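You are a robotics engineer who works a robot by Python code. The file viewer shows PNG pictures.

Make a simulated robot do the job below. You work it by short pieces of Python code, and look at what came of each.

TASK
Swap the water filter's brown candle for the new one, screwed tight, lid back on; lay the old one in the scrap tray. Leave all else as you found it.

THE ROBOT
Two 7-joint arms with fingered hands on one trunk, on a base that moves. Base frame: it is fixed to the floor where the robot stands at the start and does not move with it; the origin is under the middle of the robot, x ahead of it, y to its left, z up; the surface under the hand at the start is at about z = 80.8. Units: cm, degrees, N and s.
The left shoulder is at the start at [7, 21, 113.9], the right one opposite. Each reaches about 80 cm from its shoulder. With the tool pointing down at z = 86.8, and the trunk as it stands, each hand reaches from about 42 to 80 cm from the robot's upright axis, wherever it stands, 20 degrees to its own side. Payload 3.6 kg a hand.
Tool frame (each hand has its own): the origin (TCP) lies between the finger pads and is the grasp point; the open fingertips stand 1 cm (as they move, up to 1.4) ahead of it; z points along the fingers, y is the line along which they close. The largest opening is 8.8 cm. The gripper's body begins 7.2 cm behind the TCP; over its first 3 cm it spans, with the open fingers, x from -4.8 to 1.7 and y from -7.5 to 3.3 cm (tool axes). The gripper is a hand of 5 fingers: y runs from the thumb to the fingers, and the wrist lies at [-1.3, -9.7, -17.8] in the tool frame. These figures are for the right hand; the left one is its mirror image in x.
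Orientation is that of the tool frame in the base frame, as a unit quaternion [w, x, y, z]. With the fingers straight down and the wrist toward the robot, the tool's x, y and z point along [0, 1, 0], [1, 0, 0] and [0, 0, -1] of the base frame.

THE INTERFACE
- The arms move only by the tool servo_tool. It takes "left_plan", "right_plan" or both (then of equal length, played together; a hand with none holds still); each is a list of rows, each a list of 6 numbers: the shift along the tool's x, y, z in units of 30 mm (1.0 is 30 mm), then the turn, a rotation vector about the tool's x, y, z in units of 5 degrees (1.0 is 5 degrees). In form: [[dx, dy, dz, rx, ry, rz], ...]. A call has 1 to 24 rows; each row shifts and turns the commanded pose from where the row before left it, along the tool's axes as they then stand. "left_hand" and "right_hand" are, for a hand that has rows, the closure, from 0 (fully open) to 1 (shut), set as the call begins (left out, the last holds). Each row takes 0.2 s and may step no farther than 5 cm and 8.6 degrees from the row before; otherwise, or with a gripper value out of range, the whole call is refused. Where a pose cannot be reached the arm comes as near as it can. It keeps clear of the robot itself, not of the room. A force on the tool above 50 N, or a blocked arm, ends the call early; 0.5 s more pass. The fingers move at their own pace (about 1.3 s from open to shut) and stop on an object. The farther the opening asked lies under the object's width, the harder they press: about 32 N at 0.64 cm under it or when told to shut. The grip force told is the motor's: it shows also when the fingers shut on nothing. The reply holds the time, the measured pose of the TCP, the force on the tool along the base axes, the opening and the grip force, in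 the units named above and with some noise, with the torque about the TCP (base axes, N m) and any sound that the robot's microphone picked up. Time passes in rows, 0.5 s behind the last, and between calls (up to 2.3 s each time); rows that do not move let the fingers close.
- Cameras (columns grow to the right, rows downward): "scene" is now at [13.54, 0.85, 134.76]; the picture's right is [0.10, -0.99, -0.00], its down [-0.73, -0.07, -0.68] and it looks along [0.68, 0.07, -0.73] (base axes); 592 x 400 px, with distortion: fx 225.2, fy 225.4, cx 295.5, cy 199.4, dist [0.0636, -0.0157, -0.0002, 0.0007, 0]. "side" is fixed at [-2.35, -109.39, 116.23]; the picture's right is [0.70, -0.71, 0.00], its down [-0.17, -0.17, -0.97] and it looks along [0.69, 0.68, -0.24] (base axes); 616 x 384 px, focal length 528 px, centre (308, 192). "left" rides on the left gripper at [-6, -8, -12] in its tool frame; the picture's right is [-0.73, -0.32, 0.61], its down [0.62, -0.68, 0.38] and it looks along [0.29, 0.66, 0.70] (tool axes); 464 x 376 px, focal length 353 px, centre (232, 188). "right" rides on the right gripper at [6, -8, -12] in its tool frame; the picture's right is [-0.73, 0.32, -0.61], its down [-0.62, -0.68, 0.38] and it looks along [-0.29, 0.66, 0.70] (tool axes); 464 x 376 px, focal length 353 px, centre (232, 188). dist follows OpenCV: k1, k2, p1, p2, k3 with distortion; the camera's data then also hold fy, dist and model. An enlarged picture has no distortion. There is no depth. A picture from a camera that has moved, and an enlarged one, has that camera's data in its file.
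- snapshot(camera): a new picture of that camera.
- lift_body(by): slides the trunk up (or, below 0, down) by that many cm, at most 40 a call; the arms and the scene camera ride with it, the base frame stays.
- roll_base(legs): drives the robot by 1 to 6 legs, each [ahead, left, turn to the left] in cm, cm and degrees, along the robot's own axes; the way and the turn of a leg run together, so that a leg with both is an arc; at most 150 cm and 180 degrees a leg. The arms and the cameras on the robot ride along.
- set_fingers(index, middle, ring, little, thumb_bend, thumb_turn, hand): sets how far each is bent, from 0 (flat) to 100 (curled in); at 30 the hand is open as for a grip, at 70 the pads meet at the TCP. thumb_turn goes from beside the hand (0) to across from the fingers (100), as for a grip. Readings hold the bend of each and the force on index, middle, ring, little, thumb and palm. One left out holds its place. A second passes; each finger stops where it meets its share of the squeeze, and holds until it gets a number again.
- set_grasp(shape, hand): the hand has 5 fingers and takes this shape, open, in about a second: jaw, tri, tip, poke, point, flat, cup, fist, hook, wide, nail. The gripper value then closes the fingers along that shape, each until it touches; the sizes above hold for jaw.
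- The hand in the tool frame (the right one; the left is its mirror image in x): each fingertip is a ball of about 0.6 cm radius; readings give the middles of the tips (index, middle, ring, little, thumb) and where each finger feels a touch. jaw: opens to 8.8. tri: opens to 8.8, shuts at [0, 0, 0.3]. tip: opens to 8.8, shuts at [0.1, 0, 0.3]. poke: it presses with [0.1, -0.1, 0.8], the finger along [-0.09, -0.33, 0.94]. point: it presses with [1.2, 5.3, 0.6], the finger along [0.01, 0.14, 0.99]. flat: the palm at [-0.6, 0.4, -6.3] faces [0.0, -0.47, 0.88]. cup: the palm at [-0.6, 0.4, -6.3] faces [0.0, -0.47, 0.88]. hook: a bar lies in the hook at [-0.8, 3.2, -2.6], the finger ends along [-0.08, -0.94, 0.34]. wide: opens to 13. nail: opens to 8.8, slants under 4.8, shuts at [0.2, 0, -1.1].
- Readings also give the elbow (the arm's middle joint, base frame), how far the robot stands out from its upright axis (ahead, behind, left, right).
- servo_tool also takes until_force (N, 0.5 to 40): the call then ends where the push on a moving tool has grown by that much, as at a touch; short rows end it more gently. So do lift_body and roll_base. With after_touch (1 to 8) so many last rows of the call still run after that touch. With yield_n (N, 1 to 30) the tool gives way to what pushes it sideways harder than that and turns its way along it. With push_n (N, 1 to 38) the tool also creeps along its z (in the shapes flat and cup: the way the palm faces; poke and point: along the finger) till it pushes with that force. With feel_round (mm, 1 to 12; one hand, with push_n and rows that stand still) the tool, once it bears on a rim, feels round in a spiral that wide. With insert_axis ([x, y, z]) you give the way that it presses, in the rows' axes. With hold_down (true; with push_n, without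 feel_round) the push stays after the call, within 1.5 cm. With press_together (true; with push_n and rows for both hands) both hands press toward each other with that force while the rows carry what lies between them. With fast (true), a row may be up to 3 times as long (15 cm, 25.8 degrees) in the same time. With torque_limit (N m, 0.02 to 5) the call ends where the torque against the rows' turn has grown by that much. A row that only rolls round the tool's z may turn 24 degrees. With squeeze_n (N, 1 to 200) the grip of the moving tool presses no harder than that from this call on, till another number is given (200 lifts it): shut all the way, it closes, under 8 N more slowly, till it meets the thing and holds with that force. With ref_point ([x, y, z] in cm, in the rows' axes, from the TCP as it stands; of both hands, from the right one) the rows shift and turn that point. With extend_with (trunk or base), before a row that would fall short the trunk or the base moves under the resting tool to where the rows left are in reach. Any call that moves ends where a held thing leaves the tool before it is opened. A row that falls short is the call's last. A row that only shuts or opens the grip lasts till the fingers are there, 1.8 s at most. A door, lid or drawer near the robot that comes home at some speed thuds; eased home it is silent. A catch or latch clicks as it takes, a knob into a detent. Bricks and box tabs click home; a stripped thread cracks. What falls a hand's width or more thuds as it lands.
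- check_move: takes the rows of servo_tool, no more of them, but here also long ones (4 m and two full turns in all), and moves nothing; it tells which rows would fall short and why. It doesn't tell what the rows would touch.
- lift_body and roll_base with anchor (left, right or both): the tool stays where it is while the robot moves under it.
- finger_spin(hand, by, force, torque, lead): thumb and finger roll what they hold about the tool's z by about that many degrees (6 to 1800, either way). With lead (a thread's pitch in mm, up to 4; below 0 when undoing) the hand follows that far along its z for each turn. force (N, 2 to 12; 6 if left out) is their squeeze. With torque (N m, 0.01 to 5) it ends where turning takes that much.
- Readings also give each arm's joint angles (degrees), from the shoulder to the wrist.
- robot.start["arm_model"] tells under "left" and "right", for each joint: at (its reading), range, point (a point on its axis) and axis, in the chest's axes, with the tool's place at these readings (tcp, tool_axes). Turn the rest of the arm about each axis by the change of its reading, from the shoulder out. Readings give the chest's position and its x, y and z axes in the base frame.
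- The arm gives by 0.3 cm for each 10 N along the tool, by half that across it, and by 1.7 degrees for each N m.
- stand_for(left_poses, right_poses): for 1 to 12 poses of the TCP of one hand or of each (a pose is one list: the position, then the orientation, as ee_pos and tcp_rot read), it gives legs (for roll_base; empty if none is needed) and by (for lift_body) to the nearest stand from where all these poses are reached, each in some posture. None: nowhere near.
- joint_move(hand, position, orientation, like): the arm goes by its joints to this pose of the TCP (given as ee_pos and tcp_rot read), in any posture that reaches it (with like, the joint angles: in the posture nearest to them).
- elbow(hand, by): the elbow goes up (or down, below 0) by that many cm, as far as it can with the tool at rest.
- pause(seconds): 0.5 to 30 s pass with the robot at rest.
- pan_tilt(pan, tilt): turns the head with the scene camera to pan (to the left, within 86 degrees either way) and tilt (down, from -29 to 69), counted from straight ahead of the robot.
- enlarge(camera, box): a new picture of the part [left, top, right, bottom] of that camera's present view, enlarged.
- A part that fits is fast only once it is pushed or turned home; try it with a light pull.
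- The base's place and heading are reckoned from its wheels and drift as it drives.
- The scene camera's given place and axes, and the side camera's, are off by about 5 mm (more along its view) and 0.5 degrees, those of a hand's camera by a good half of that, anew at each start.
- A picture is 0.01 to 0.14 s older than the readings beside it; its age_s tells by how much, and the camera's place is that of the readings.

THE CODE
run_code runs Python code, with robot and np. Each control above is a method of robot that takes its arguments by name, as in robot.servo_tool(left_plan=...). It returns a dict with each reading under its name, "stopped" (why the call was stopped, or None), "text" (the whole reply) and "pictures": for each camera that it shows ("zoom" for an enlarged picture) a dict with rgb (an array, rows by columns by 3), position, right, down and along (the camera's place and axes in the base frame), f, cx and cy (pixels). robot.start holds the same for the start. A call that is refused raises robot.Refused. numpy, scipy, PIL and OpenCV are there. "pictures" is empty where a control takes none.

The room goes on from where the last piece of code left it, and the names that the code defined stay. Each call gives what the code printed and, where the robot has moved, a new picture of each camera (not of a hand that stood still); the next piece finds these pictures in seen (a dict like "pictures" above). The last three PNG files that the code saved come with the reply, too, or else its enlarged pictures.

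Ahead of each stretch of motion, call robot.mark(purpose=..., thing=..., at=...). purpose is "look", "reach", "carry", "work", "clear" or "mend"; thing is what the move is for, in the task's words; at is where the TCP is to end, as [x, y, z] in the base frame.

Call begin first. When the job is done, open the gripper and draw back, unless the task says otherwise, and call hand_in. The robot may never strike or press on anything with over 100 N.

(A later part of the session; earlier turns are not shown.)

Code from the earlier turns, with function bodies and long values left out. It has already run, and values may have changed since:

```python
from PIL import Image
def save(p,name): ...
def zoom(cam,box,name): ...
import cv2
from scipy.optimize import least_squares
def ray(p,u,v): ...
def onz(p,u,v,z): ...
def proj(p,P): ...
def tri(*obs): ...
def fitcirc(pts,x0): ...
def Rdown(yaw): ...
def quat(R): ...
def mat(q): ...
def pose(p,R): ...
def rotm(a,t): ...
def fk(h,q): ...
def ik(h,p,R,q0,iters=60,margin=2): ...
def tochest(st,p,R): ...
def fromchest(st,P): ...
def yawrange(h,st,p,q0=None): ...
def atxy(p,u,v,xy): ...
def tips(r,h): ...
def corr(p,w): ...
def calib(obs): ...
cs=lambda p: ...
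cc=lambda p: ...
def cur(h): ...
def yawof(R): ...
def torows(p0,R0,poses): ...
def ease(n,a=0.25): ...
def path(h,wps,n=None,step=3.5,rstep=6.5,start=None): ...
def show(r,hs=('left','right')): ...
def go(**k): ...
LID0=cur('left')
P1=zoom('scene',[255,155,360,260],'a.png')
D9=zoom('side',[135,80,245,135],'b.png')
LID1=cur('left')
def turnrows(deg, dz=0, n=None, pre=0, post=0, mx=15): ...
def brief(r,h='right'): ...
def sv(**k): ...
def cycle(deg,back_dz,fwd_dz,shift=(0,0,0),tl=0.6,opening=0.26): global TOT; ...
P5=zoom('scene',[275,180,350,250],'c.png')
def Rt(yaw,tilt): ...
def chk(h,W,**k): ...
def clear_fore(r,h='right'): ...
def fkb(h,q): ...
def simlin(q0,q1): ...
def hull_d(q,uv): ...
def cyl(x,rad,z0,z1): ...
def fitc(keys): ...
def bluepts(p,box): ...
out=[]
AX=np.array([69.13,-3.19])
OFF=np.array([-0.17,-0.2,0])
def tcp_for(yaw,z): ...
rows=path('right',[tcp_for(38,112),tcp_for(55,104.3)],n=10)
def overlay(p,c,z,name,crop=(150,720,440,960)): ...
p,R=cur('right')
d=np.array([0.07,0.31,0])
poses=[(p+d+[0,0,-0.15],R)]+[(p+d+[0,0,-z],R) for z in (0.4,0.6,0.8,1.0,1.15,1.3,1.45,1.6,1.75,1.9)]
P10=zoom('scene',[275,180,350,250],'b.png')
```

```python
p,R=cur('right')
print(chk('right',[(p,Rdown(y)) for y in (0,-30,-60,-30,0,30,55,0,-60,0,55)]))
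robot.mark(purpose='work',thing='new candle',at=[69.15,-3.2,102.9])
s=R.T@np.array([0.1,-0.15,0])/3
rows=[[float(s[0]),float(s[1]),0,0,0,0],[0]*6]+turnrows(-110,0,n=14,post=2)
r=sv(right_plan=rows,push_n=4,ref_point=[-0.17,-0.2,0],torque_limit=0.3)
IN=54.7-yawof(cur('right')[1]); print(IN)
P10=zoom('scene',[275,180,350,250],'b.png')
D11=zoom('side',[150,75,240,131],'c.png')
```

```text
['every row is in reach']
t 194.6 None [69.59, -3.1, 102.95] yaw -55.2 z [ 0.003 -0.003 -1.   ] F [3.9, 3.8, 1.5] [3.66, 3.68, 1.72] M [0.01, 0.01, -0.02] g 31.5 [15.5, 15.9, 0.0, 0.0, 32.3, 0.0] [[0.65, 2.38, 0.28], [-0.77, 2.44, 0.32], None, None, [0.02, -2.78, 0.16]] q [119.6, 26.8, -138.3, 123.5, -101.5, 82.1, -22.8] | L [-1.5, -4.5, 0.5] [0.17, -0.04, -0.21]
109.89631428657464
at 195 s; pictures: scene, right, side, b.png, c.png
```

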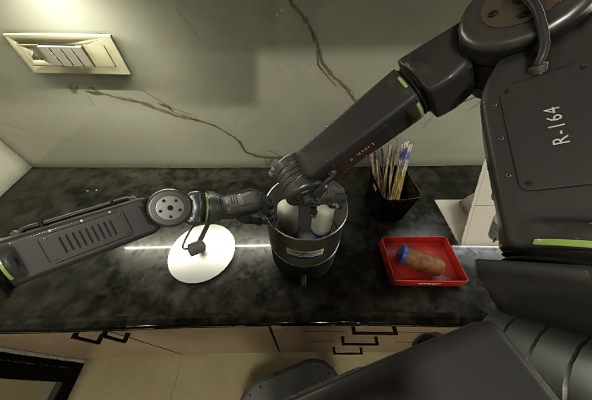

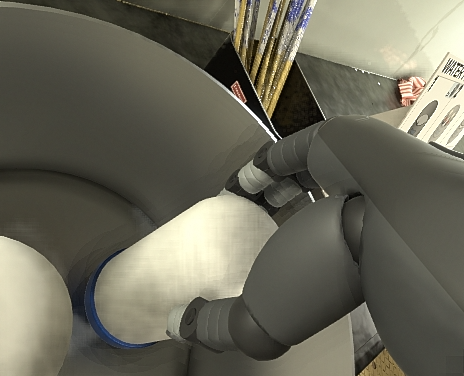

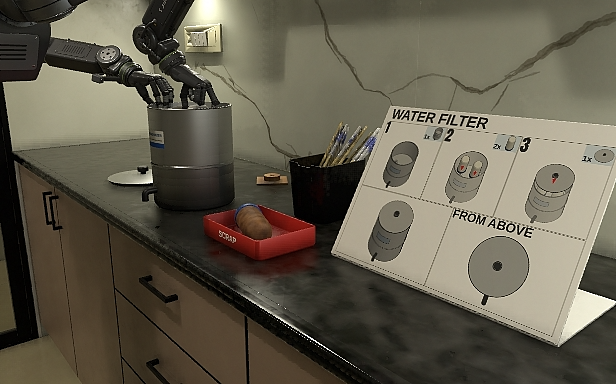

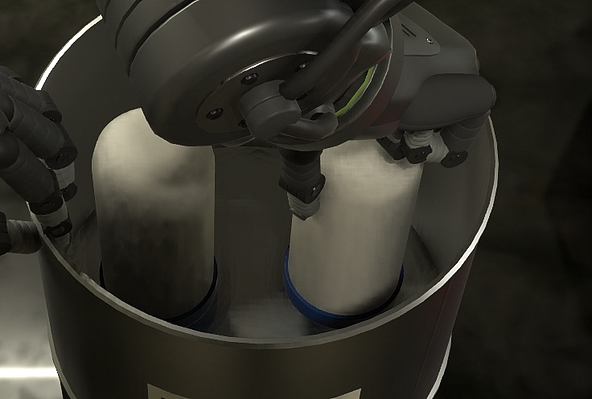

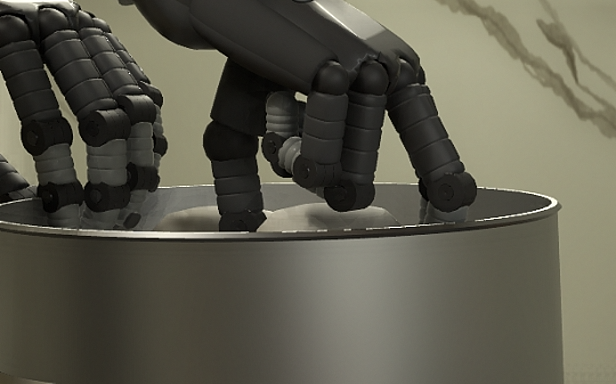

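```python
r=sv(right_plan=[[0,0,-0.1/3,0,0,0]]*3+[[0]*6]*3)
```

```text
t 195.9 None [69.59, -3.13, 103.02] yaw -55.1 z [-0.    -0.006 -1.   ] F [4.6, 5.8, -6.7] [4.64, 5.09, -6.13] M [0.0, 0.02, -0.05] g 31.7 [15.2, 15.7, 0.1, 0.0, 33.3, 0.1] [[0.61, 2.43, 0.34], [-0.79, 2.49, 0.3], None, None, [-0.03, -2.8, 0.23]] q [122.6, 23.4, -142.1, 123.4, -99.3, 77.8, -22.0] | L [-3.6, -5.5, 1.2] [0.17, 0.02, -0.26]
at 196 s; pictures: scene, side
```

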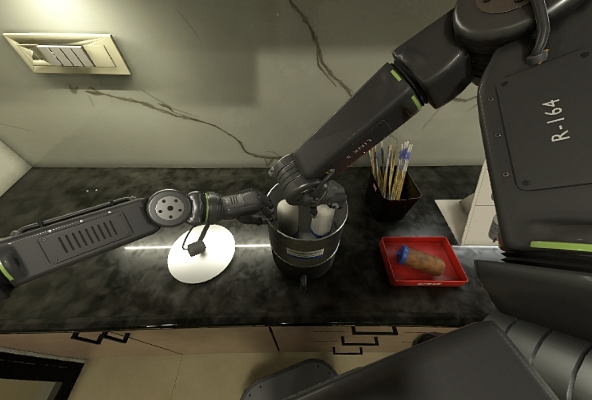

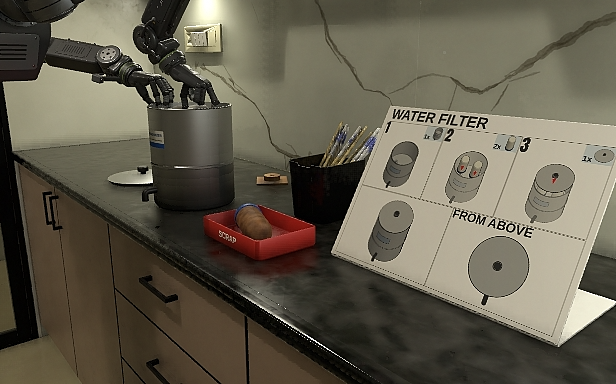

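```python
def cyc_in(deg=110,shift=(0,0,0),tl=0.25,back_dz=0.0,fwd_dz=-0.055):
    global IN
    rows=turnrows(deg,back_dz,pre=3,mx=18)
    R=cur('right')[1]; s=R.T@np.array(shift,float)/3
    rows[1]=[float(s[0]),float(s[1]),float(s[2]),0,0,0]
    r=sv(right_plan=rows,right_hand=0.26)
    if 'out of reach' in r['text']: print('OUT OF REACH'); r['stopped']='reach'
    if r['stopped'] is None:
        y0=yawof(cur('right')[1])
        r=sv(right_plan=turnrows(-deg,fwd_dz,pre=4,post=0),right_hand=1.0,torque_limit=tl)
        if 'out of reach' in r['text']: print('OUT OF REACH'); r['stopped']='reach'
        IN+=y0-yawof(cur('right')[1])
    print('IN',IN); return r
robot.mark(purpose='work',thing='new candle',at=[69.3,-3.1,102.7])
r=cyc_in(108,(-0.2,0.12,-0.35))
D11=zoom('side',[150,75,240,131],'c.png')
```

```text
t 200.0 None [69.16, -3.18, 102.96] yaw 52.9 z [ 0.003 -0.003 -1.   ] F [-0.8, 0.8, 0.2] None M [0.04, 0.0, 0.0] g 0.2 [0.0, 0.1, 0.0, 0.1, 0.0, 0.1] None q [126.2, 62.2, -147.9, 128.5, -116.0, 27.0, -145.1] | L [-2.1, -1.3, 2.5] [0.17, -0.06, -0.13]
t 204.1 None [69.17, -3.03, 102.59] yaw -55.1 z [ 0.001 -0.002 -1.   ] F [0.2, 4.4, 1.9] None M [0.08, 0.04, 0.07] g 31.9 [16.0, 15.5, 0.0, 0.0, 32.6, 0.0] [[0.82, 2.69, 0.28], [-0.55, 2.68, 0.34], None, None, [0.04, -2.64, 0.24]] q [120.8, 24.7, -140.6, 123.8, -100.6, 79.5, -21.5] | L [0.8, -5.1, 3.2] [0.19, 0.03, -0.19]
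IN 217.89574737433503
at 204 s; pictures: scene, right, side, c.png
```

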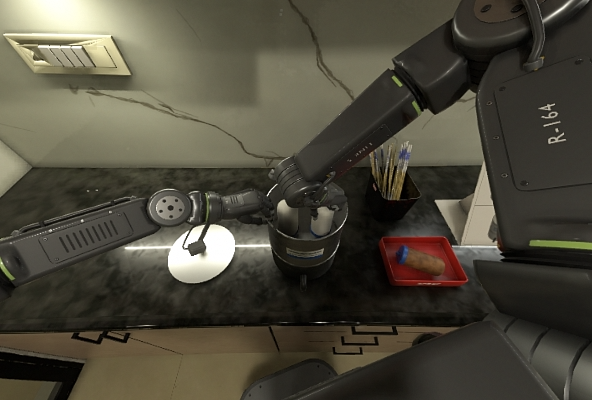

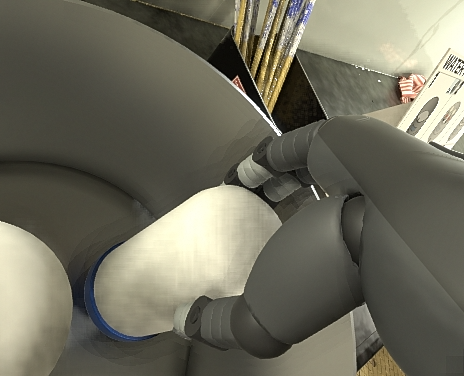

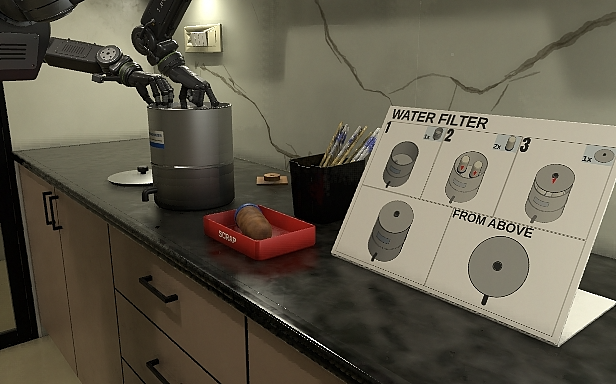

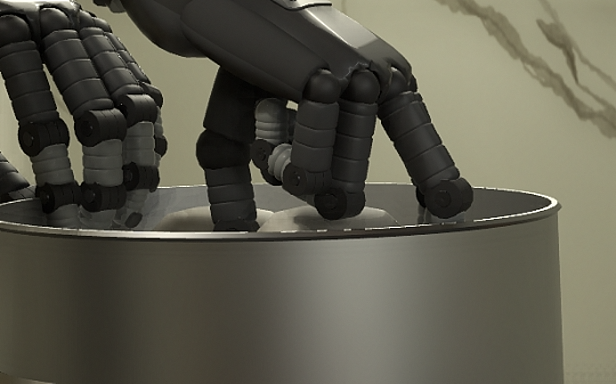

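```python
robot.mark(purpose='work',thing='new candle',at=[69.2,-3.05,102.4])
for i in range(5):
    r=cyc_in(108,(0,0.08,0.03) if i==0 else (0,0,0))
    if r['stopped'] or np.linalg.norm(r['right_force'])>10: break
D11=zoom('side',[150,75,240,131],'c.png')
```

```text
t 208.8 None [69.27, -3.09, 102.89] yaw 53.0 z [ 0.003 -0.005 -1.   ] F [-0.5, -0.3, -1.1] None M [-0.02, -0.01, 0.0] g 0.1 [0.0, 0.1, 0.1, 0.0, 0.1, 0.0] None q [122.6, 64.0, -143.4, 128.3, -115.1, 29.3, -147.5] | L [-0.1, -1.8, 3.1] [0.18, -0.05, -0.1]
t 213.9 None [69.24, -2.94, 102.67] yaw -55.1 z [-0.005  0.003 -1.   ] F [-1.8, 1.8, 0.5] None M [0.05, 0.02, -0.04] g 31.9 [14.7, 14.9, 0.1, 0.1, 32.7, 0.1] [[0.64, 2.66, 0.24], [-0.85, 2.58, 0.24], None, None, [0.13, -2.46, 0.32]] q [121.9, 23.3, -142.1, 123.3, -99.5, 77.5, -21.7] | L [0.2, -3.3, 2.0] [0.18, -0.07, -0.13]
IN 326.00398781892005
t 217.6 None [69.14, -3.1, 102.61] yaw 53.0 z [ 0.005 -0.004 -1.   ] F [-0.5, 0.7, 0.6] None M [0.0, 0.02, 0.0] g 0.1 [0.0, 0.0, 0.0, 0.0, 0.1, 0.0] None q [126.0, 61.8, -147.9, 128.4, -116.3, 26.8, -144.7] | L [-0.8, -2.2, 3.3] [0.17, -0.03, -0.11]
t 221.9 None [69.11, -3.08, 102.57] yaw -55.0 z [-0.001 -0.003 -1.   ] F [-2.3, 1.9, 0.0] None M [0.07, 0.05, 0.04] g 32.4 [15.2, 14.1, 0.0, 0.0, 32.2, 0.1] [[0.77, 2.71, 0.26], [-0.68, 2.62, 0.14], None, None, [0.01, -2.57, 0.22]] q [119.5, 25.5, -139.5, 123.5, -101.5, 80.7, -21.7] | L [-1.2, -4.0, 2.3] [0.17, 0.03, -0.14]
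IN 434.0028513574856
t 225.6 None [69.24, -3.14, 102.53] yaw 52.8 z [ 0.004 -0.008 -1.   ] F [0.2, -0.3, -0.1] None M [0.0, -0.01, -0.04] g 0.0 [0.0, 0.0, 0.1, 0.1, 0.0, 0.0] None q [121.7, 63.9, -143.0, 128.1, -116.0, 29.5, -146.7] | L [0.5, -2.6, 4.2] [0.23, -0.04, -0.21]
t 229.6 None [69.09, -3.11, 102.51] yaw -55.1 z [-0.005 -0.004 -1.   ] F [-0.9, 0.2, 0.7] None M [0.08, 0.04, 0.02] g 32.2 [16.1, 15.8, 0.0, 0.0, 31.6, 0.0] [[0.66, 2.61, 0.34], [-0.72, 2.63, 0.29], None, None, [-0.05, -2.57, 0.36]] q [121.3, 23.7, -141.7, 123.4, -100.1, 78.2, -21.5] | L [-0.1, -2.7, 2.8] [0.19, -0.03, -0.12]
IN 541.8929388142117
t 233.3 None [69.25, -3.19, 102.38] yaw 52.9 z [ 0.001 -0.004 -1.   ] F [-0.1, -0.1, 0.1] None M [0.02, -0.01, 0.04] g 0.0 [0.1, 0.0, 0.0, 0.0, 0.1, 0.1] None q [125.3, 61.7, -147.9, 128.1, -117.2, 26.4, -144.2] | L [-1.1, -2.8, 3.4] [0.21, -0.04, -0.15]
t 237.5 None [69.17, -2.98, 102.36] yaw -55.4 z [-0.001 -0.004 -1.   ] F [0.0, 3.0, 0.7] None M [0.05, 0.06, 0.06] g 32.0 [14.7, 15.1, 0.0, 0.0, 32.2, 0.0] [[0.78, 2.55, 0.28], [-0.74, 2.59, 0.37], None, None, [0.11, -2.58, 0.32]] q [119.2, 25.2, -139.7, 123.2, -101.3, 80.6, -21.5] | L [-1.0, -4.7, 3.2] [0.22, -0.06, -0.19]
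IN 650.2541868856649
t 241.2 None [69.34, -3.14, 102.3] yaw 52.8 z [ 0.001 -0.003 -1.   ] F [-0.2, -0.4, -0.5] None M [0.01, 0.02, -0.01] g 0.2 [0.0, 0.1, 0.0, 0.1, 0.0, 0.0] None q [122.0, 63.6, -143.9, 127.9, -116.8, 28.5, -146.1] | L [-1.7, -2.1, 3.5] [0.17, -0.08, -0.16]
t 245.5 None [69.27, -3.11, 102.44] yaw -55.0 z [-0.003 -0.005 -1.   ] F [-0.5, 0.3, 1.0] None M [0.06, 0.02, 0.09] g 31.9 [15.9, 15.2, 0.0, 0.0, 31.7, 0.0] [[0.8, 2.58, 0.32], [-0.74, 2.61, 0.29], None, None, [0.0, -2.58, 0.31]] q [120.9, 23.5, -141.8, 123.3, -100.4, 78.1, -21.3] | L [-0.3, -3.8, 3.3] [0.17, -0.06, -0.12]
IN 758.0353738456402
at 245 s; pictures: scene, right, side, c.png
```

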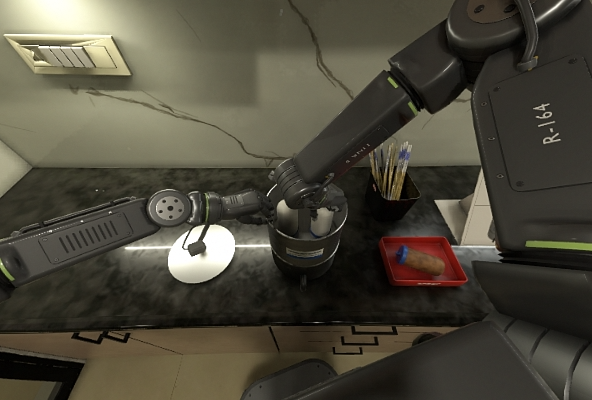

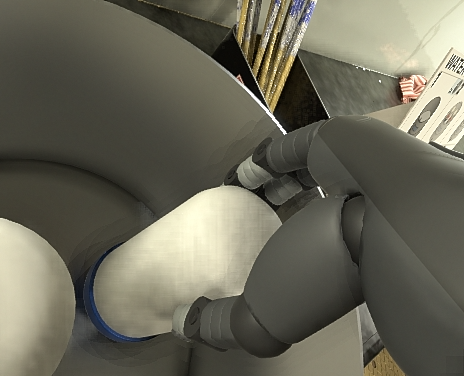

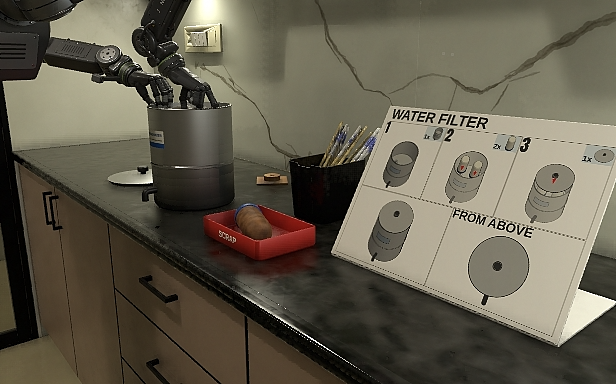

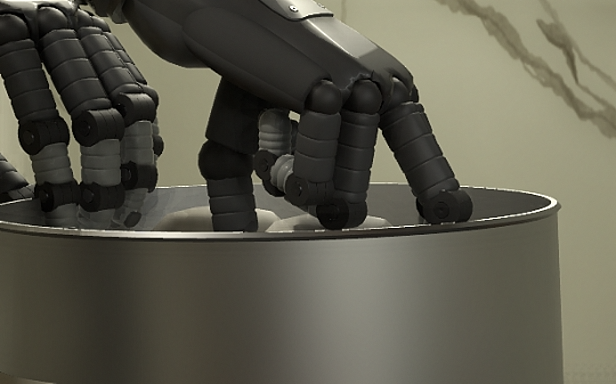

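```python
robot.mark(purpose='work',thing='new candle',at=[69.2,-3.05,102.3])
for i in range(5):
    r=cyc_in(108,(0,0,0.1) if i==0 else (0,0,0),back_dz=0.02)
    if r['stopped'] or np.linalg.norm(r['right_force'])>10: break
D11=zoom('side',[150,75,240,131],'c.png')
```

```text
t 249.2 None [69.24, -3.17, 102.59] yaw 52.9 z [ 0.003 -0.003 -1.   ] F [1.1, -0.2, -0.4] None M [0.0, 0.02, 0.0] g 0.0 [0.1, 0.0, 0.0, 0.0, 0.0, 0.1] None q [121.6, 64.1, -142.9, 128.2, -116.2, 29.4, -146.7] | L [-0.1, -2.5, 4.7] [0.21, -0.01, -0.23]
t 253.3 None [69.21, -2.99, 102.43] yaw -55.3 z [ 0.003 -0.003 -1.   ] F [-0.3, 4.1, 0.5] None M [0.11, 0.05, 0.0] g 32.0 [15.8, 16.1, 0.1, 0.0, 33.0, 0.0] [[0.78, 2.71, 0.3], [-0.58, 2.71, 0.32], None, None, [-0.09, -2.51, 0.29]] q [121.1, 23.1, -141.9, 123.3, -100.1, 78.1, -20.7] | L [0.1, -5.1, 3.2] [0.19, -0.06, -0.16]
IN 866.2878292945219
t 257.8 None [69.21, -3.21, 102.36] yaw 52.7 z [ 0.001 -0.004 -1.   ] F [-0.2, -0.4, 0.6] None M [0.01, -0.01, -0.01] g 0.1 [0.0, 0.0, 0.0, 0.0, 0.0, 0.0] None q [125.3, 61.8, -147.9, 128.1, -117.4, 26.6, -143.9] | L [-0.5, -3.3, 3.1] [0.13, 0.0, -0.17]
t 261.9 None [69.03, -3.15, 102.32] yaw -55.0 z [-0.001 -0.003 -1.   ] F [-3.9, -1.3, 1.8] None M [0.15, 0.07, -0.05] g 31.7 [16.6, 16.5, 0.1, 0.1, 32.0, 0.0] [[0.6, 2.68, 0.33], [-0.73, 2.61, 0.35], None, None, [0.32, -2.58, 0.15]] q [119.2, 25.6, -139.4, 123.4, -101.7, 80.8, -21.9] | L [-0.4, -2.3, 2.8] [0.18, -0.03, -0.15]
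IN 973.9238908775962
t 266.4 None [69.18, -3.12, 102.29] yaw 52.6 z [-0.001 -0.004 -1.   ] F [0.3, 0.4, 0.5] None M [-0.04, 0.0, -0.03] g 0.1 [0.0, 0.1, 0.0, 0.0, 0.0, 0.1] None q [121.4, 63.6, -143.5, 128.0, -117.4, 28.7, -145.3] | L [-2.4, -1.8, 2.5] [0.16, -0.07, -0.21]
t 270.3 None [69.24, -3.08, 102.28] yaw -55.2 z [-0.001 -0.004 -1.   ] F [-1.4, 1.1, 0.9] None M [0.08, 0.05, 0.06] g 32.3 [15.0, 15.6, 0.0, 0.1, 31.8, 0.1] [[0.76, 2.63, 0.29], [-0.82, 2.62, 0.37], None, None, [0.01, -2.61, 0.34]] q [121.1, 22.9, -142.3, 123.3, -100.2, 77.6, -20.8] | L [1.5, -2.9, 2.7] [0.2, 0.06, -0.2]
IN 1081.6699530993683
t 274.0 None [69.29, -3.21, 102.31] yaw 52.7 z [ 0.003 -0.003 -1.   ] F [0.3, 0.8, -0.7] None M [0.03, -0.01, 0.01] g 0.2 [0.0, 0.1, 0.1, 0.0, 0.0, 0.0] None q [125.1, 61.5, -147.9, 128.2, -118.5, 26.6, -142.8] | L [-1.0, -2.5, 3.3] [0.16, -0.04, -0.08]
t 278.1 None [69.17, -3.01, 102.28] yaw -55.3 z [-0.005 -0.004 -1.   ] F [-0.3, 1.4, 0.6] None M [0.01, 0.05, -0.02] g 32.1 [14.2, 15.2, 0.0, 0.1, 30.2, 0.0] [[0.67, 2.6, 0.24], [-0.86, 2.57, 0.29], None, None, [0.26, -2.62, 0.32]] q [119.5, 24.9, -140.0, 123.0, -101.1, 80.1, -21.7] | L [-1.9, -3.7, 3.4] [0.14, -0.05, -0.17]
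IN 1189.6709800769838
t 281.8 None [69.36, -3.12, 102.22] yaw 52.7 z [-0.003 -0.001 -1.   ] F [-0.6, 1.1, -0.1] None M [-0.01, 0.01, 0.0] g 0.1 [0.0, 0.1, 0.1, 0.0, 0.0, 0.0] None q [122.3, 63.5, -144.1, 127.9, -116.0, 28.6, -146.3] | L [-2.1, -2.2, 3.5] [0.18, -0.02, -0.15]
t 286.0 None [69.23, -2.94, 102.18] yaw -55.3 z [ 0.  0. -1.] F [-1.5, 5.3, 0.1] None M [0.13, 0.05, 0.08] g 32.0 [14.7, 14.4, 0.1, 0.0, 33.3, 0.0] [[0.68, 2.71, 0.33], [-0.89, 2.62, 0.28], None, None, [0.02, -2.6, 0.2]] q [120.6, 23.7, -141.5, 123.1, -100.5, 78.4, -20.9] | L [0.6, -5.1, 3.3] [0.16, 0.0, -0.15]
IN 1297.6696870526598
at 286 s; pictures: scene, side, c.png
```

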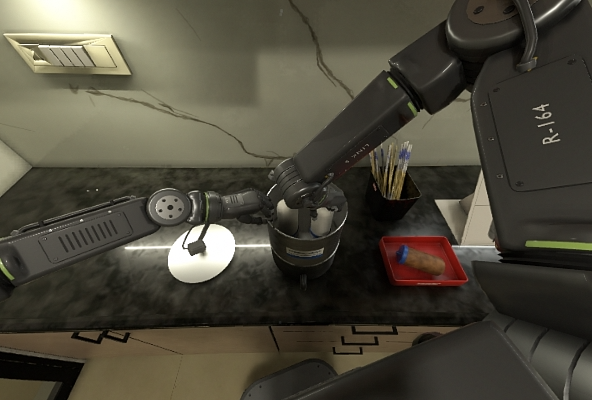

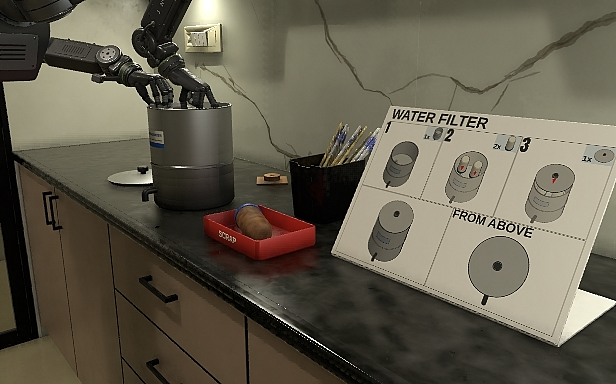

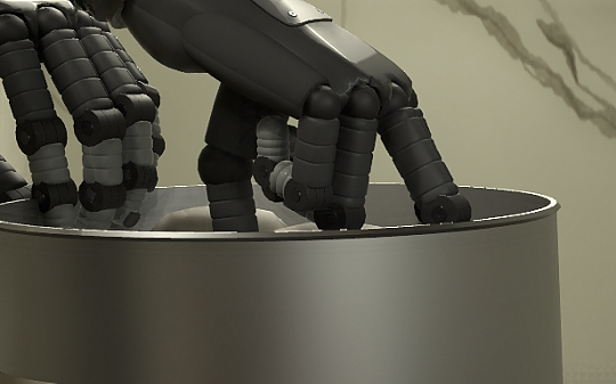

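```python
def slow_in(deg=108,tl=0.2,back_dz=0.03,shift=(0,0,0)):
    global IN
    rows=turnrows(deg,back_dz,pre=3,mx=18)
    R=cur('right')[1]; s=R.T@np.array(shift,float)/3
    rows[1]=[float(s[0]),float(s[1]),float(s[2]),0,0,0]
    r=sv(right_plan=rows,right_hand=0.26)
    if r['stopped'] is None:
        y0=yawof(cur('right')[1])
        r=sv(right_plan=[[0]*6]*3+[[0,0,0.055/21/3,0,0,deg/21/5]]*21,right_hand=1.0,torque_limit=tl)
        IN+=y0-yawof(cur('right')[1])
    print('IN',IN); return r
robot.mark(purpose='work',thing='new candle',at=[69.2,-3.05,102.2])
r=slow_in()
D11=zoom('side',[150,75,240,131],'c.png')
```

```text
t 290.1 None [69.2, -3.07, 102.21] yaw 52.4 z [-0.002 -0.006 -1.   ] F [-0.1, 0.2, 0.0] None M [0.01, -0.01, 0.0] g 0.0 [0.0, 0.0, 0.1, 0.1, 0.1, 0.1] None q [125.0, 61.5, -147.8, 128.1, -118.2, 26.6, -142.9] | L [-1.5, -1.7, 3.3] [0.18, 0.01, -0.13]
t 296.6 None [69.17, -3.06, 102.15] yaw -55.2 z [-0.004  0.001 -1.   ] F [-2.8, 3.6, -0.1] None M [0.05, 0.05, 0.04] g 31.7 [15.8, 14.7, 0.0, 0.0, 33.3, 0.0] [[0.73, 2.74, 0.34], [-0.65, 2.61, 0.36], None, None, [0.1, -2.6, 0.26]] q [122.1, 21.8, -143.8, 123.2, -99.5, 75.6, -20.7] | L [-0.2, -3.5, 2.7] [0.23, 0.02, -0.2]
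IN 1405.307647717379
at 297 s; pictures: scene, side, c.png
```

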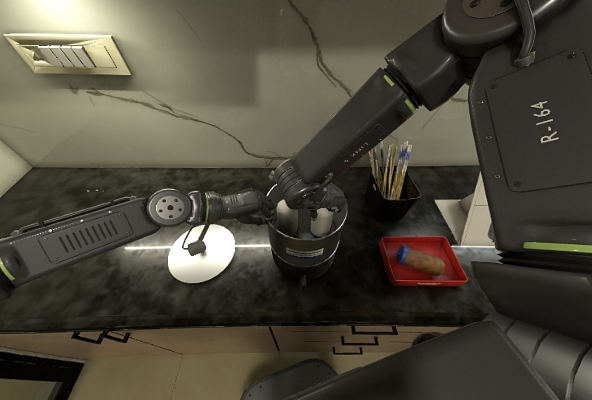

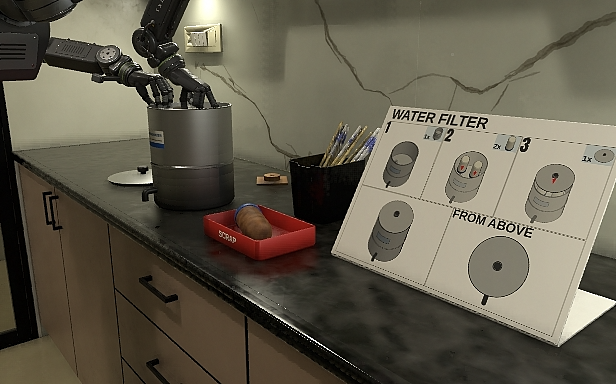

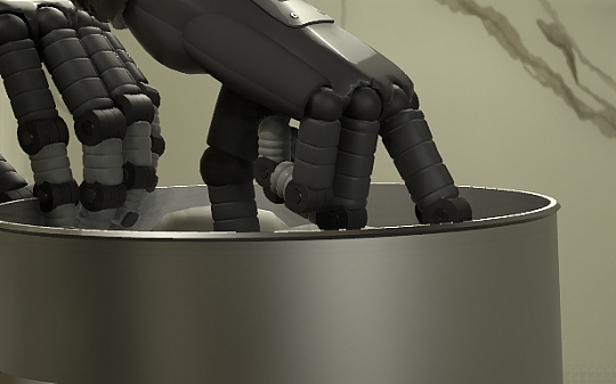

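```python
robot.mark(purpose='work',thing='new candle',at=[69.2,-3.05,102.2])
r=slow_in(back_dz=0.06)
print(r['text'].split('\n')[-1])
D11=zoom('side',[150,75,240,131],'c.png')
```

```text
t 301.6 None [69.12, -3.15, 102.19] yaw 52.7 z [ 0.001 -0.003 -1.   ] F [0.0, -0.2, 0.1] None M [0.02, 0.04, -0.01] g 0.0 [0.0, 0.1, 0.0, 0.0, 0.0, 0.0] None q [125.0, 61.7, -147.8, 128.1, -117.8, 26.5, -143.6] | L [-0.8, -1.4, 3.8] [0.19, 0.02, -0.2]
t 305.0 stopped in row 10 (right hand): the torque grew by the amount asked; the commanded pose is now the measured one [69.08, -3.1, 102.18] yaw 23.5 z [-0.002 -0.006 -1.   ] F [-0.3, -1.6, 1.1] None M [-0.03, 0.04, 0.18] g 31.7 [15.7, 14.8, 0.1, 0.0, 32.0, 0.0] [[0.75, 2.67, 0.29], [-0.63, 2.79, 0.34], None, None, [-0.12, -2.55, 0.2]] q [102.3, 65.4, -121.7, 134.9, -138.5, 56.7, -105.7] | L [-0.5, -0.3, 3.4] [0.19, -0.02, -0.13]
IN 1434.493485802366
stopped in row 10 (right hand): the torque grew by the amount asked; the commanded pose is now the measured one
at 305 s; pictures: scene, right, side, c.png
```

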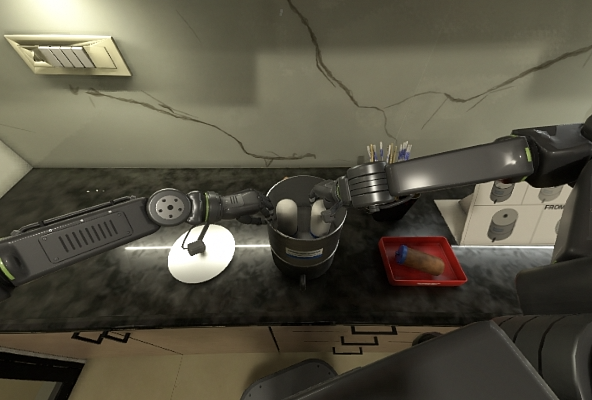

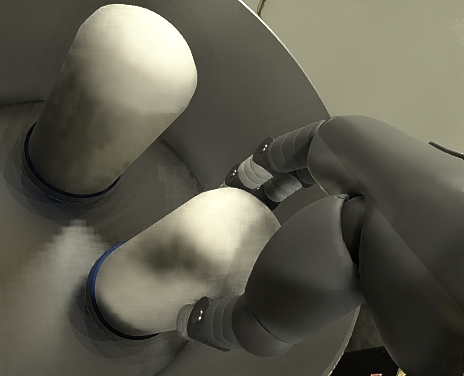

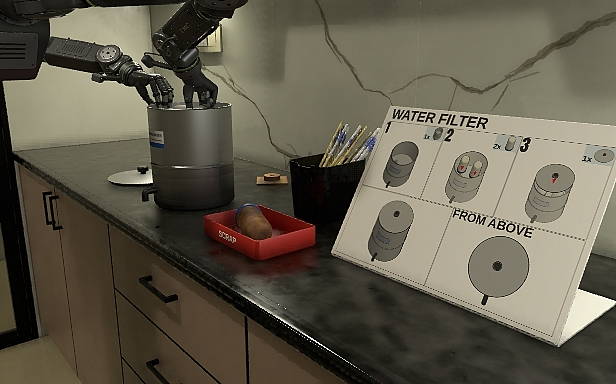

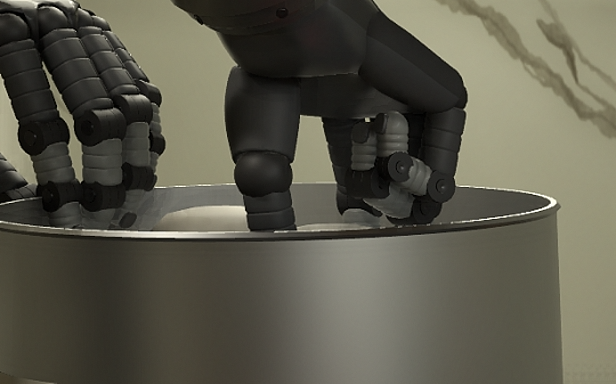

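```python
y0=yawof(cur('right')[1])
r=sv(right_plan=[[0,0,0,0,0,0.2]]*20,torque_limit=0.25)
print(y0-yawof(cur('right')[1]),r['right_fingertips'])
print([l for l in r['text'].split('\n') if l.split(':')[0] not in robot.start])
```

```text
t 307.6 stopped in row 10 (right hand): the torque grew by the amount asked; the commanded pose is now the measured one [69.2, -2.98, 102.15] yaw 16.2 z [-0.004 -0.002 -1.   ] F [0.7, -0.8, -0.4] None M [-0.04, 0.0, 0.4] g 32.3 [16.1, 15.1, 0.0, 0.1, 32.9, 0.1] [[0.69, 2.7, 0.3], [-0.56, 2.64, 0.31], None, None, [0.01, -2.63, 0.14]] q [100.6, 63.6, -120.0, 135.7, -140.3, 62.9, -97.0] | L [-0.6, -0.4, 1.6] [0.15, -0.03, -0.1]
7.341082318389514 [[0.77, 3.02, 0.32], [-0.7, 2.92, 0.34], [-2.04, -0.46, -5.55], [-3.12, -0.52, -5.86], [-0.16, -2.89, 0.15]]
['left_touch: [[-0.6, 0.67, -0.88], [0.79, 0.1, 0.18], [2.39, 0.45, -0.19], [3.66, 0.96, -0.71], [-0.02, -0.41, 0.44]]', 'right_touch: [[0.69, 2.7, 0.3], [-0.56, 2.64, 0.31], -, -, [0.01, -2.63, 0.14]]', "right joints allow a turn about the tool's z of: [140.0, -40.0]", 'stopped in row 10 (right hand): the torque grew by the amount asked; the commanded pose is now the measured one']
at 308 s; pictures: scene, right, side
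```

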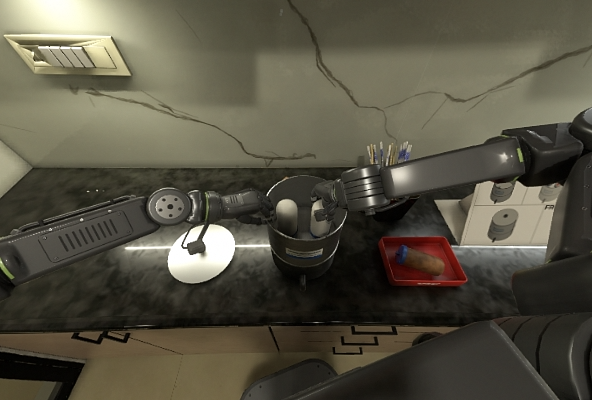

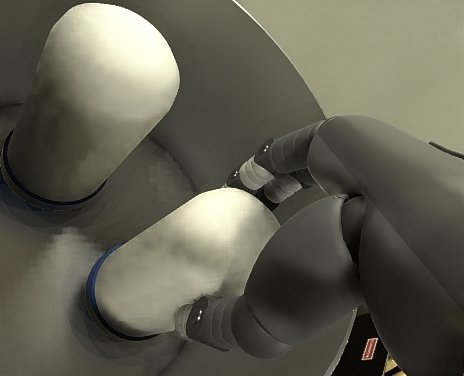

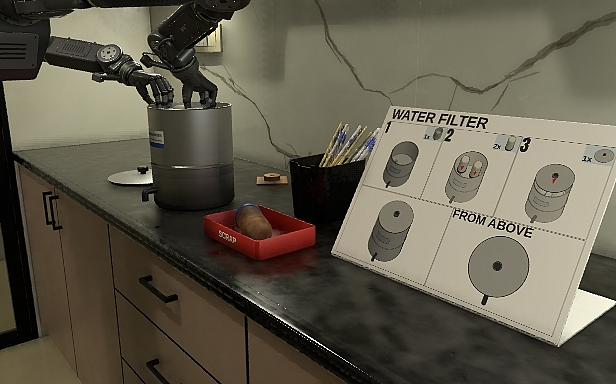

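```python
y0=yawof(cur('right')[1])
r=sv(right_plan=[[0,0,0,0,0,0.16]]*6+[[0]*6]*2,torque_limit=0.16)
print(y0-yawof(cur('right')[1]),r['right_fingertips'])
print([l for l in r['text'].split('\n') if l.split(':')[0] not in robot.start])
P11=zoom('scene',[255,155,360,260],'a.png')
```

```text
t 309.0 stopped in row 4 (right hand): the torque grew by the amount asked; the commanded pose is now the measured one [69.21, -3.0, 102.16] yaw 15.5 z [-0.007  0.    -1.   ] F [-0.3, -2.7, 0.1] None M [-0.01, -0.03, 0.53] g 32.2 [16.0, 14.6, 0.0, 0.1, 32.9, 0.0] [[0.7, 2.74, 0.24], [-0.59, 2.67, 0.27], None, None, [0.03, -2.59, 0.25]] q [100.3, 63.5, -119.7, 135.8, -140.2, 63.5, -96.3] | L [-1.3, -0.4, -1.4] [0.15, -0.01, -0.09]
0.6413430183009652 [[0.84, 2.93, 0.25], [-0.64, 3.01, 0.36], [-2.04, -0.46, -5.55], [-3.12, -0.52, -5.86], [-0.16, -2.89, 0.15]]
['left_touch: [[-0.59, 0.7, -0.89], [0.78, 0.09, 0.29], [2.38, 0.46, -0.16], [3.66, 0.9, -0.72], [-0.03, -0.38, 0.41]]', 'right_touch: [[0.7, 2.74, 0.24], [-0.59, 2.67, 0.27], -, -, [0.03, -2.59, 0.25]]', "right joints allow a turn about the tool's z of: [140.0, -40.0]", 'stopped in row 4 (right hand): the torque grew by the amount asked; the commanded pose is now the measured one']
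at 309 s; pictures: scene, side, a.png
```

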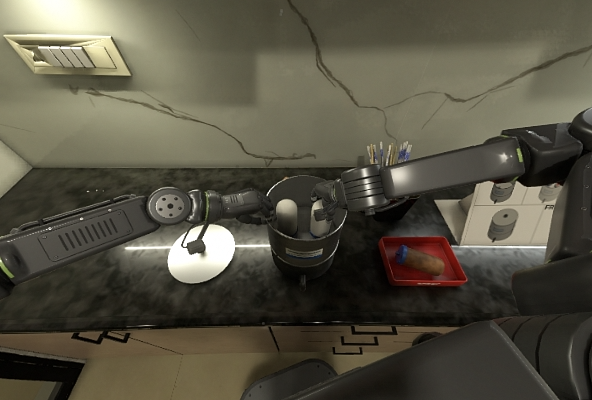

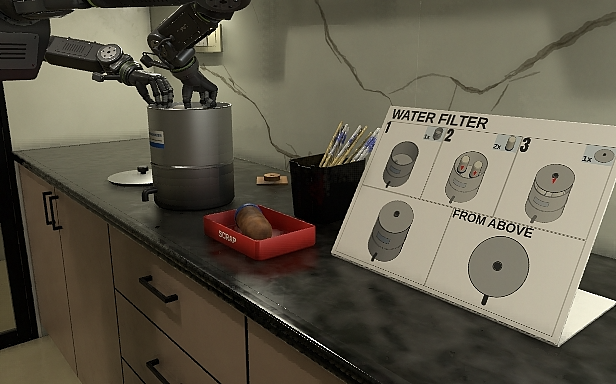

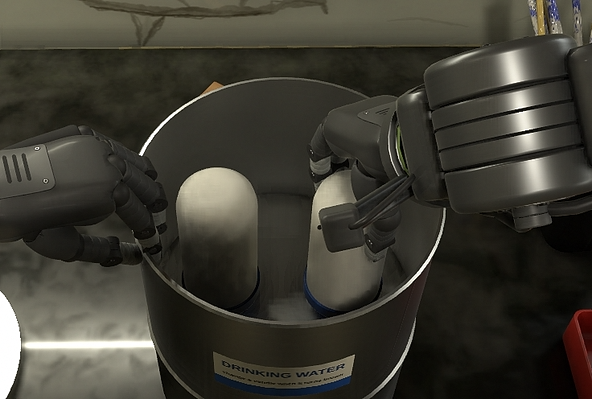

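```python
pr,Rr=cur('right'); pl,Rl_=cur('left')
Rp=[[0]*6]*3+path('right',[(pr+[0,0,7],Rdown(15)),([67,-11,114],Rdown(12)),([64,-21,115],Rdown(10))],n=14)+[[0]*6]*4
Lp=[[0]*6]*3+path('left',[(pl+[0,0.3,5.5],Rl_),([69.5,23,105],Rdown(-52)@rotm([1,0,0],np.radians(-16))),(LID1[0]+[0,-1,10],LID1[1]),(LID1[0]+[0,0,5],LID1[1])],n=18)
t=robot.check_move(left_plan=Lp,right_plan=Rp)['text'];print(t)
if 'every row' in t:
    robot.mark(purpose='clear',thing='new candle and filter rim',at=[64,-21,115])
    r=go(left_plan=Lp,right_plan=Rp,left_hand=0.55,right_hand=0.26)
    P12=zoom('scene',[255,155,360,260],'a.png')
    D18=zoom('side',[135,80,245,135],'b.png')
    L5=zoom('left',[120,120,400,347],'c.png')
    print(proj(L5,[LID1[0]+[0,0,0.45]]))
```

```text
every row is in reach
left fingertips at the last pose, as now bent (base frame): [[72.9, 32.0, 88.9], [73.4, 33.2, 88.9], [74.4, 34.4, 89.3], [75.1, 35.4, 90.3], [72.1, 33.0, 89.0]]
right fingertips at the last pose, as now bent (base frame): [[66.4, -19.7, 114.8], [66.8, -21.2, 114.8], [63.6, -23.1, 120.6], [63.7, -24.1, 121.0], [60.9, -21.5, 114.9]]
t 315.0 stopped: None
left [72.77, 32.59, 89.22] yaw -24.9 z [-0.004 -0.009 -1.   ] F [0.8, 0.1, -0.3] M [0.0, -0.01, 0.0] w 4.01 g 0.0 ff [0.1, 0.1, 0.0, 0.1, 0.0, 0.0] q [80.6, 43.1, -115.8, 94.5, 51.7, -25.7, 41.4] elb [45.01, 53.49, 122.8]
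right [63.65, -20.94, 115.09] yaw 9.1 z [ 0.001  0.002 -1.   ] F [-0.4, 0.3, 0.0] M [-0.01, 0.0, -0.05] w 6.44 g 0.1 ff [0.0, 0.0, 0.1, 0.1, 0.0, 0.0] q [113.3, 109.8, -95.8, 143.3, -103.9, 75.8, -142.9] elb [32.74, -41.77, 124.22]
  >> left joints allow a turn about the tool's z of: [10.0, -140.0]
  >> right joints allow a turn about the tool's z of: [0.0, -20.0]
[[269.75317651 261.10614943]]
at 315 s; pictures: scene, right, left, side, a.png, b.png, c.png
```

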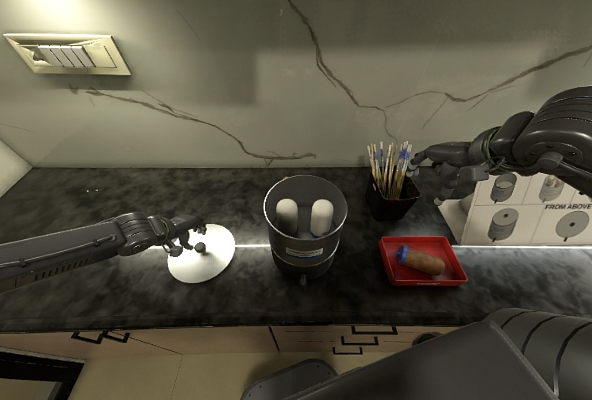

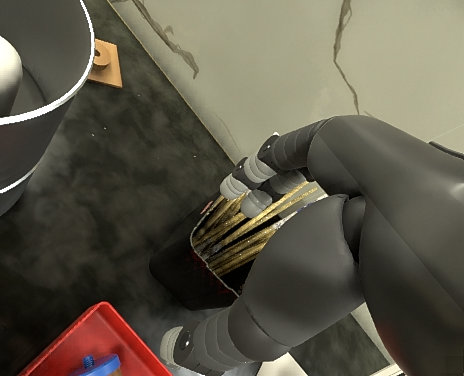

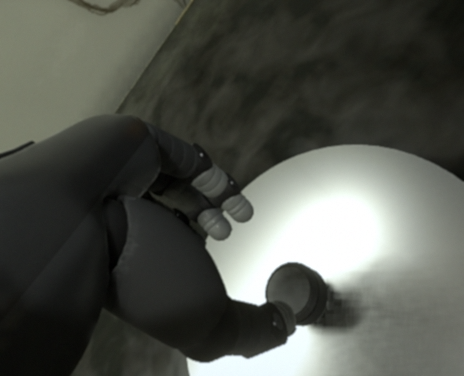

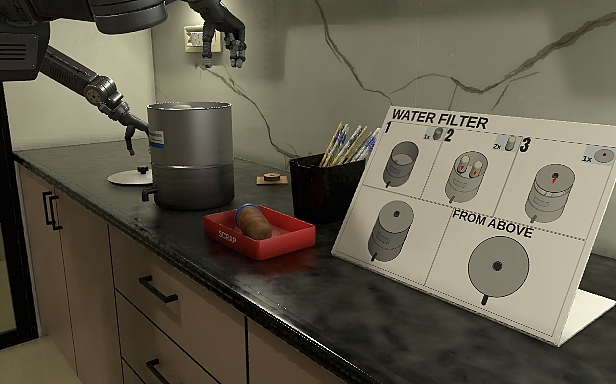

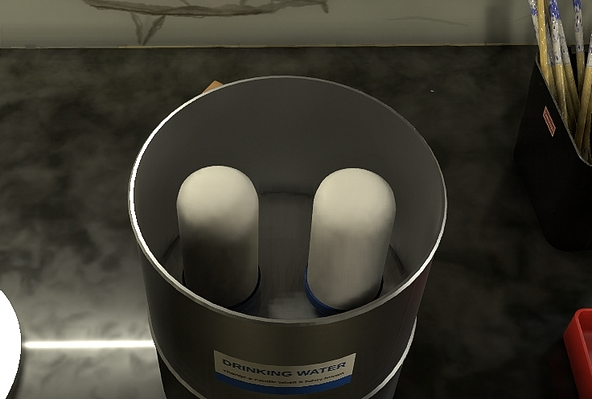

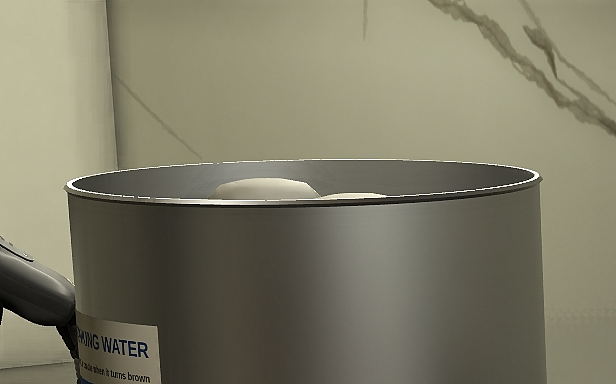

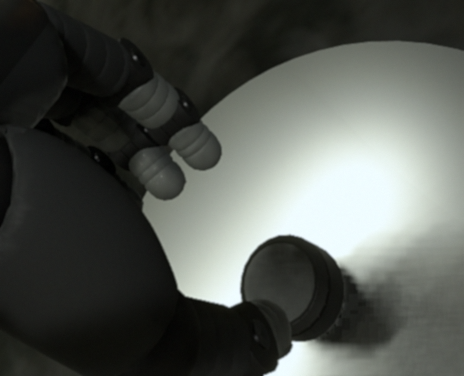

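```python
def rimpts(p,c0):
    g=np.asarray(p['rgb']).astype(float).mean(2); from scipy.ndimage import map_coordinates
    out=[]
    for a in np.radians(np.arange(0,360,6)):
        rs=np.linspace(9.0,11.0,81); P=np.c_[c0[0]+rs*np.cos(a),c0[1]+rs*np.sin(a),np.full(81,105.05)]
        q=proj(cc(p),P); v=map_coordinates(g,[q[:,1],q[:,0]],order=1)
        w=np.clip(v-(np.median(v)+0.5*(v.max()-np.median(v))),0,None)
        if v.max()-np.median(v)>25: out.append((P[:,:2]*w[:,None]).sum(0)/w.sum())
    X=np.array(out); s=least_squares(lambda x:np.linalg.norm(X-x[:2],axis=1)-x[2],[*c0,10],loss='soft_l1',f_scale=0.05)
    return s.x.round(2),len(X)
a=rimpts(P1,(69.5,1.1));b=rimpts(P12,(69.5,1.3));print(a,b)
print('knob now',onz(L5,279-17,277-8,84.8),'held at',LID1[0]+LID1[1]@np.array([0.12,0,0]))
print('side shift',atxy(cs(D9),66,188,(69.6,1.1))-atxy(cs(D18),64,188,(69.6,1.1)),atxy(cs(D9),545,179,(69.6,1.1))-atxy(cs(D18),542,179,(69.6,1.1)))
print(LID0[0])
```

```text
(array([69.52,  1.15, 10.  ]), 55) (array([69.59,  1.39, 10.  ]), 56)
knob now [72.93714952 33.14664302 84.8       ] held at [72.88102347 32.89861215 84.37992605]
side shift [ 0.07 -0.05  0.  ] [ 0.11 -0.07 -0.01]
[ 69.65   1.03 107.71]
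at 315 s; pictures: none, as the robot has not moved
```

```python
robot.mark(purpose='reach',thing='lid knob',at=[72.85,32.93,84.42])
r=go(left_plan=path('left',[([72.85,32.9,84.42],LID0[1])],n=5),left_hand=0.38,until_force=5)
if r['stopped'] is None:
    r=go(left_plan=[[0]*6]*4,left_hand=1.0,squeeze_n=20)
    print(r['left_fingertips'])
L6=zoom('left',[120,120,400,347],'c.png')
```

```text
t 317.5 stopped: None
left [72.94, 33.0, 84.35] yaw -24.9 z [ 0.001  0.01  -1.   ] F [1.6, -0.4, -0.4] M [0.0, 0.01, 0.0] w 5.29 g 0.1 ff [0.1, 0.0, 0.0, 0.0, 0.0, 0.1] q [74.8, 39.5, -116.2, 87.0, 46.5, -21.8, 43.7] elb [45.5, 51.82, 119.62]
  >> left joints allow a turn about the tool's z of: [10.0, -140.0]
t 319.7 stopped: None
left [72.9, 32.99, 84.35] yaw -24.9 z [-0.001  0.009 -1.   ] F [-0.8, 0.3, 0.0] M [-0.01, -0.04, -0.04] w 2.35 g 14.4 ff [6.0, 5.0, 0.1, 0.1, 12.0, 0.1] q [74.7, 39.6, -116.1, 87.1, 46.3, -21.8, 43.8] elb [45.5, 51.82, 119.62]
  >> left_mean force: [-0.09, -0.15, -0.05]
  >> left_touch: [[-0.33, 1.33, 0.31], [0.97, 1.53, 0.36], -, -, [-0.01, -1.5, 0.26]]
  >> right_mean force: [-0.16, -0.1, 0.17]
  >> left joints allow a turn about the tool's z of: [10.0, -140.0]
[[-0.63, 1.66, 0.31], [1.07, 1.83, 0.32], [2.39, 1.14, -0.01], [3.49, 1.33, -1.03], [-0.06, -1.93, 0.18]]
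at 320 s; pictures: scene, left, side, c.png
```

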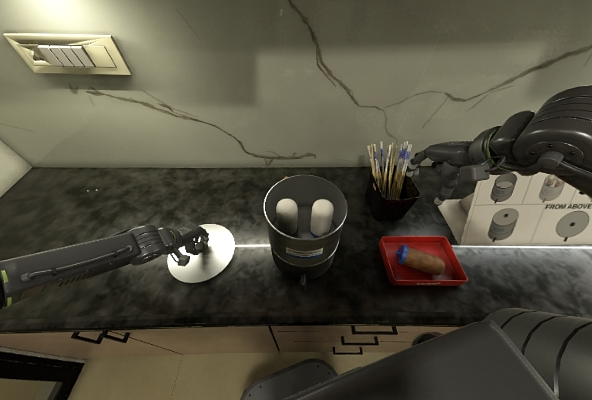

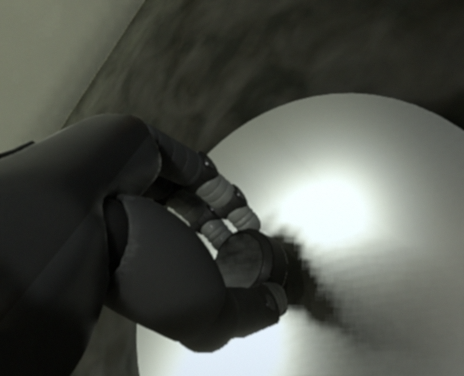

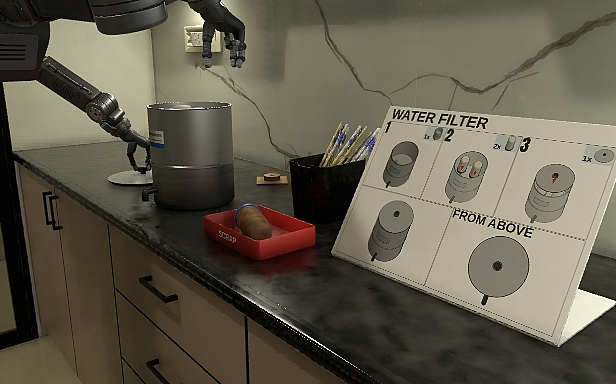

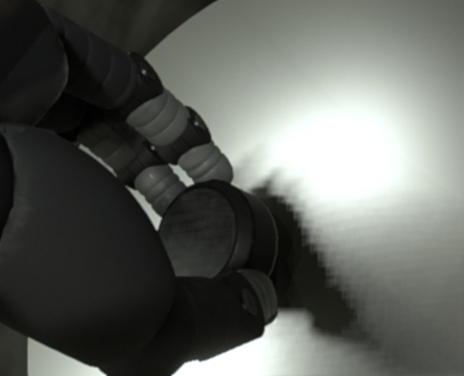

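```python
Rl=Rdown(-25)
TG=np.array([69.68,1.24])
p,R=cur('left')
rows=path('left',[(p+[0,0,3],Rl),([72.6,30,106],Rl),([71,18,112.5],Rl),([69.9,4.5,112],Rl),([*TG,109.9],Rl)],n=20)+[[0]*6]
t=robot.check_move(left_plan=rows)['text'];print(t.split('\n')[0])
if 'every row' in t:
    robot.mark(purpose='carry',thing='lid',at=[69.68,1.24,107.7])
    r=go(left_plan=rows)
    D19=zoom('side',[135,70,245,135],'b.png')
    P13=zoom('scene',[250,150,360,260],'a.png')
```

```text
every row is in reach
t 324.4 stopped: None
left [69.49, 1.12, 109.9] yaw -25.4 z [ 0.    -0.004 -1.   ] F [0.3, 0.1, -2.2] M [-0.01, 0.01, -0.02] w 2.14 g 19.6 ff [9.3, 7.8, 0.0, 0.0, 16.9, 0.0] q [104.9, 2.4, -104.7, 101.0, 65.0, -57.8, 74.1] elb [54.85, 34.33, 135.38]
  >> left_touch: [[-0.35, 1.46, 0.25], [0.89, 1.62, 0.42], -, -, [0.11, -1.36, 0.24]]
  >> left joints allow a turn about the tool's z of: [100.0, -60.0]
at 324 s; pictures: scene, left, side, b.png, a.png
```

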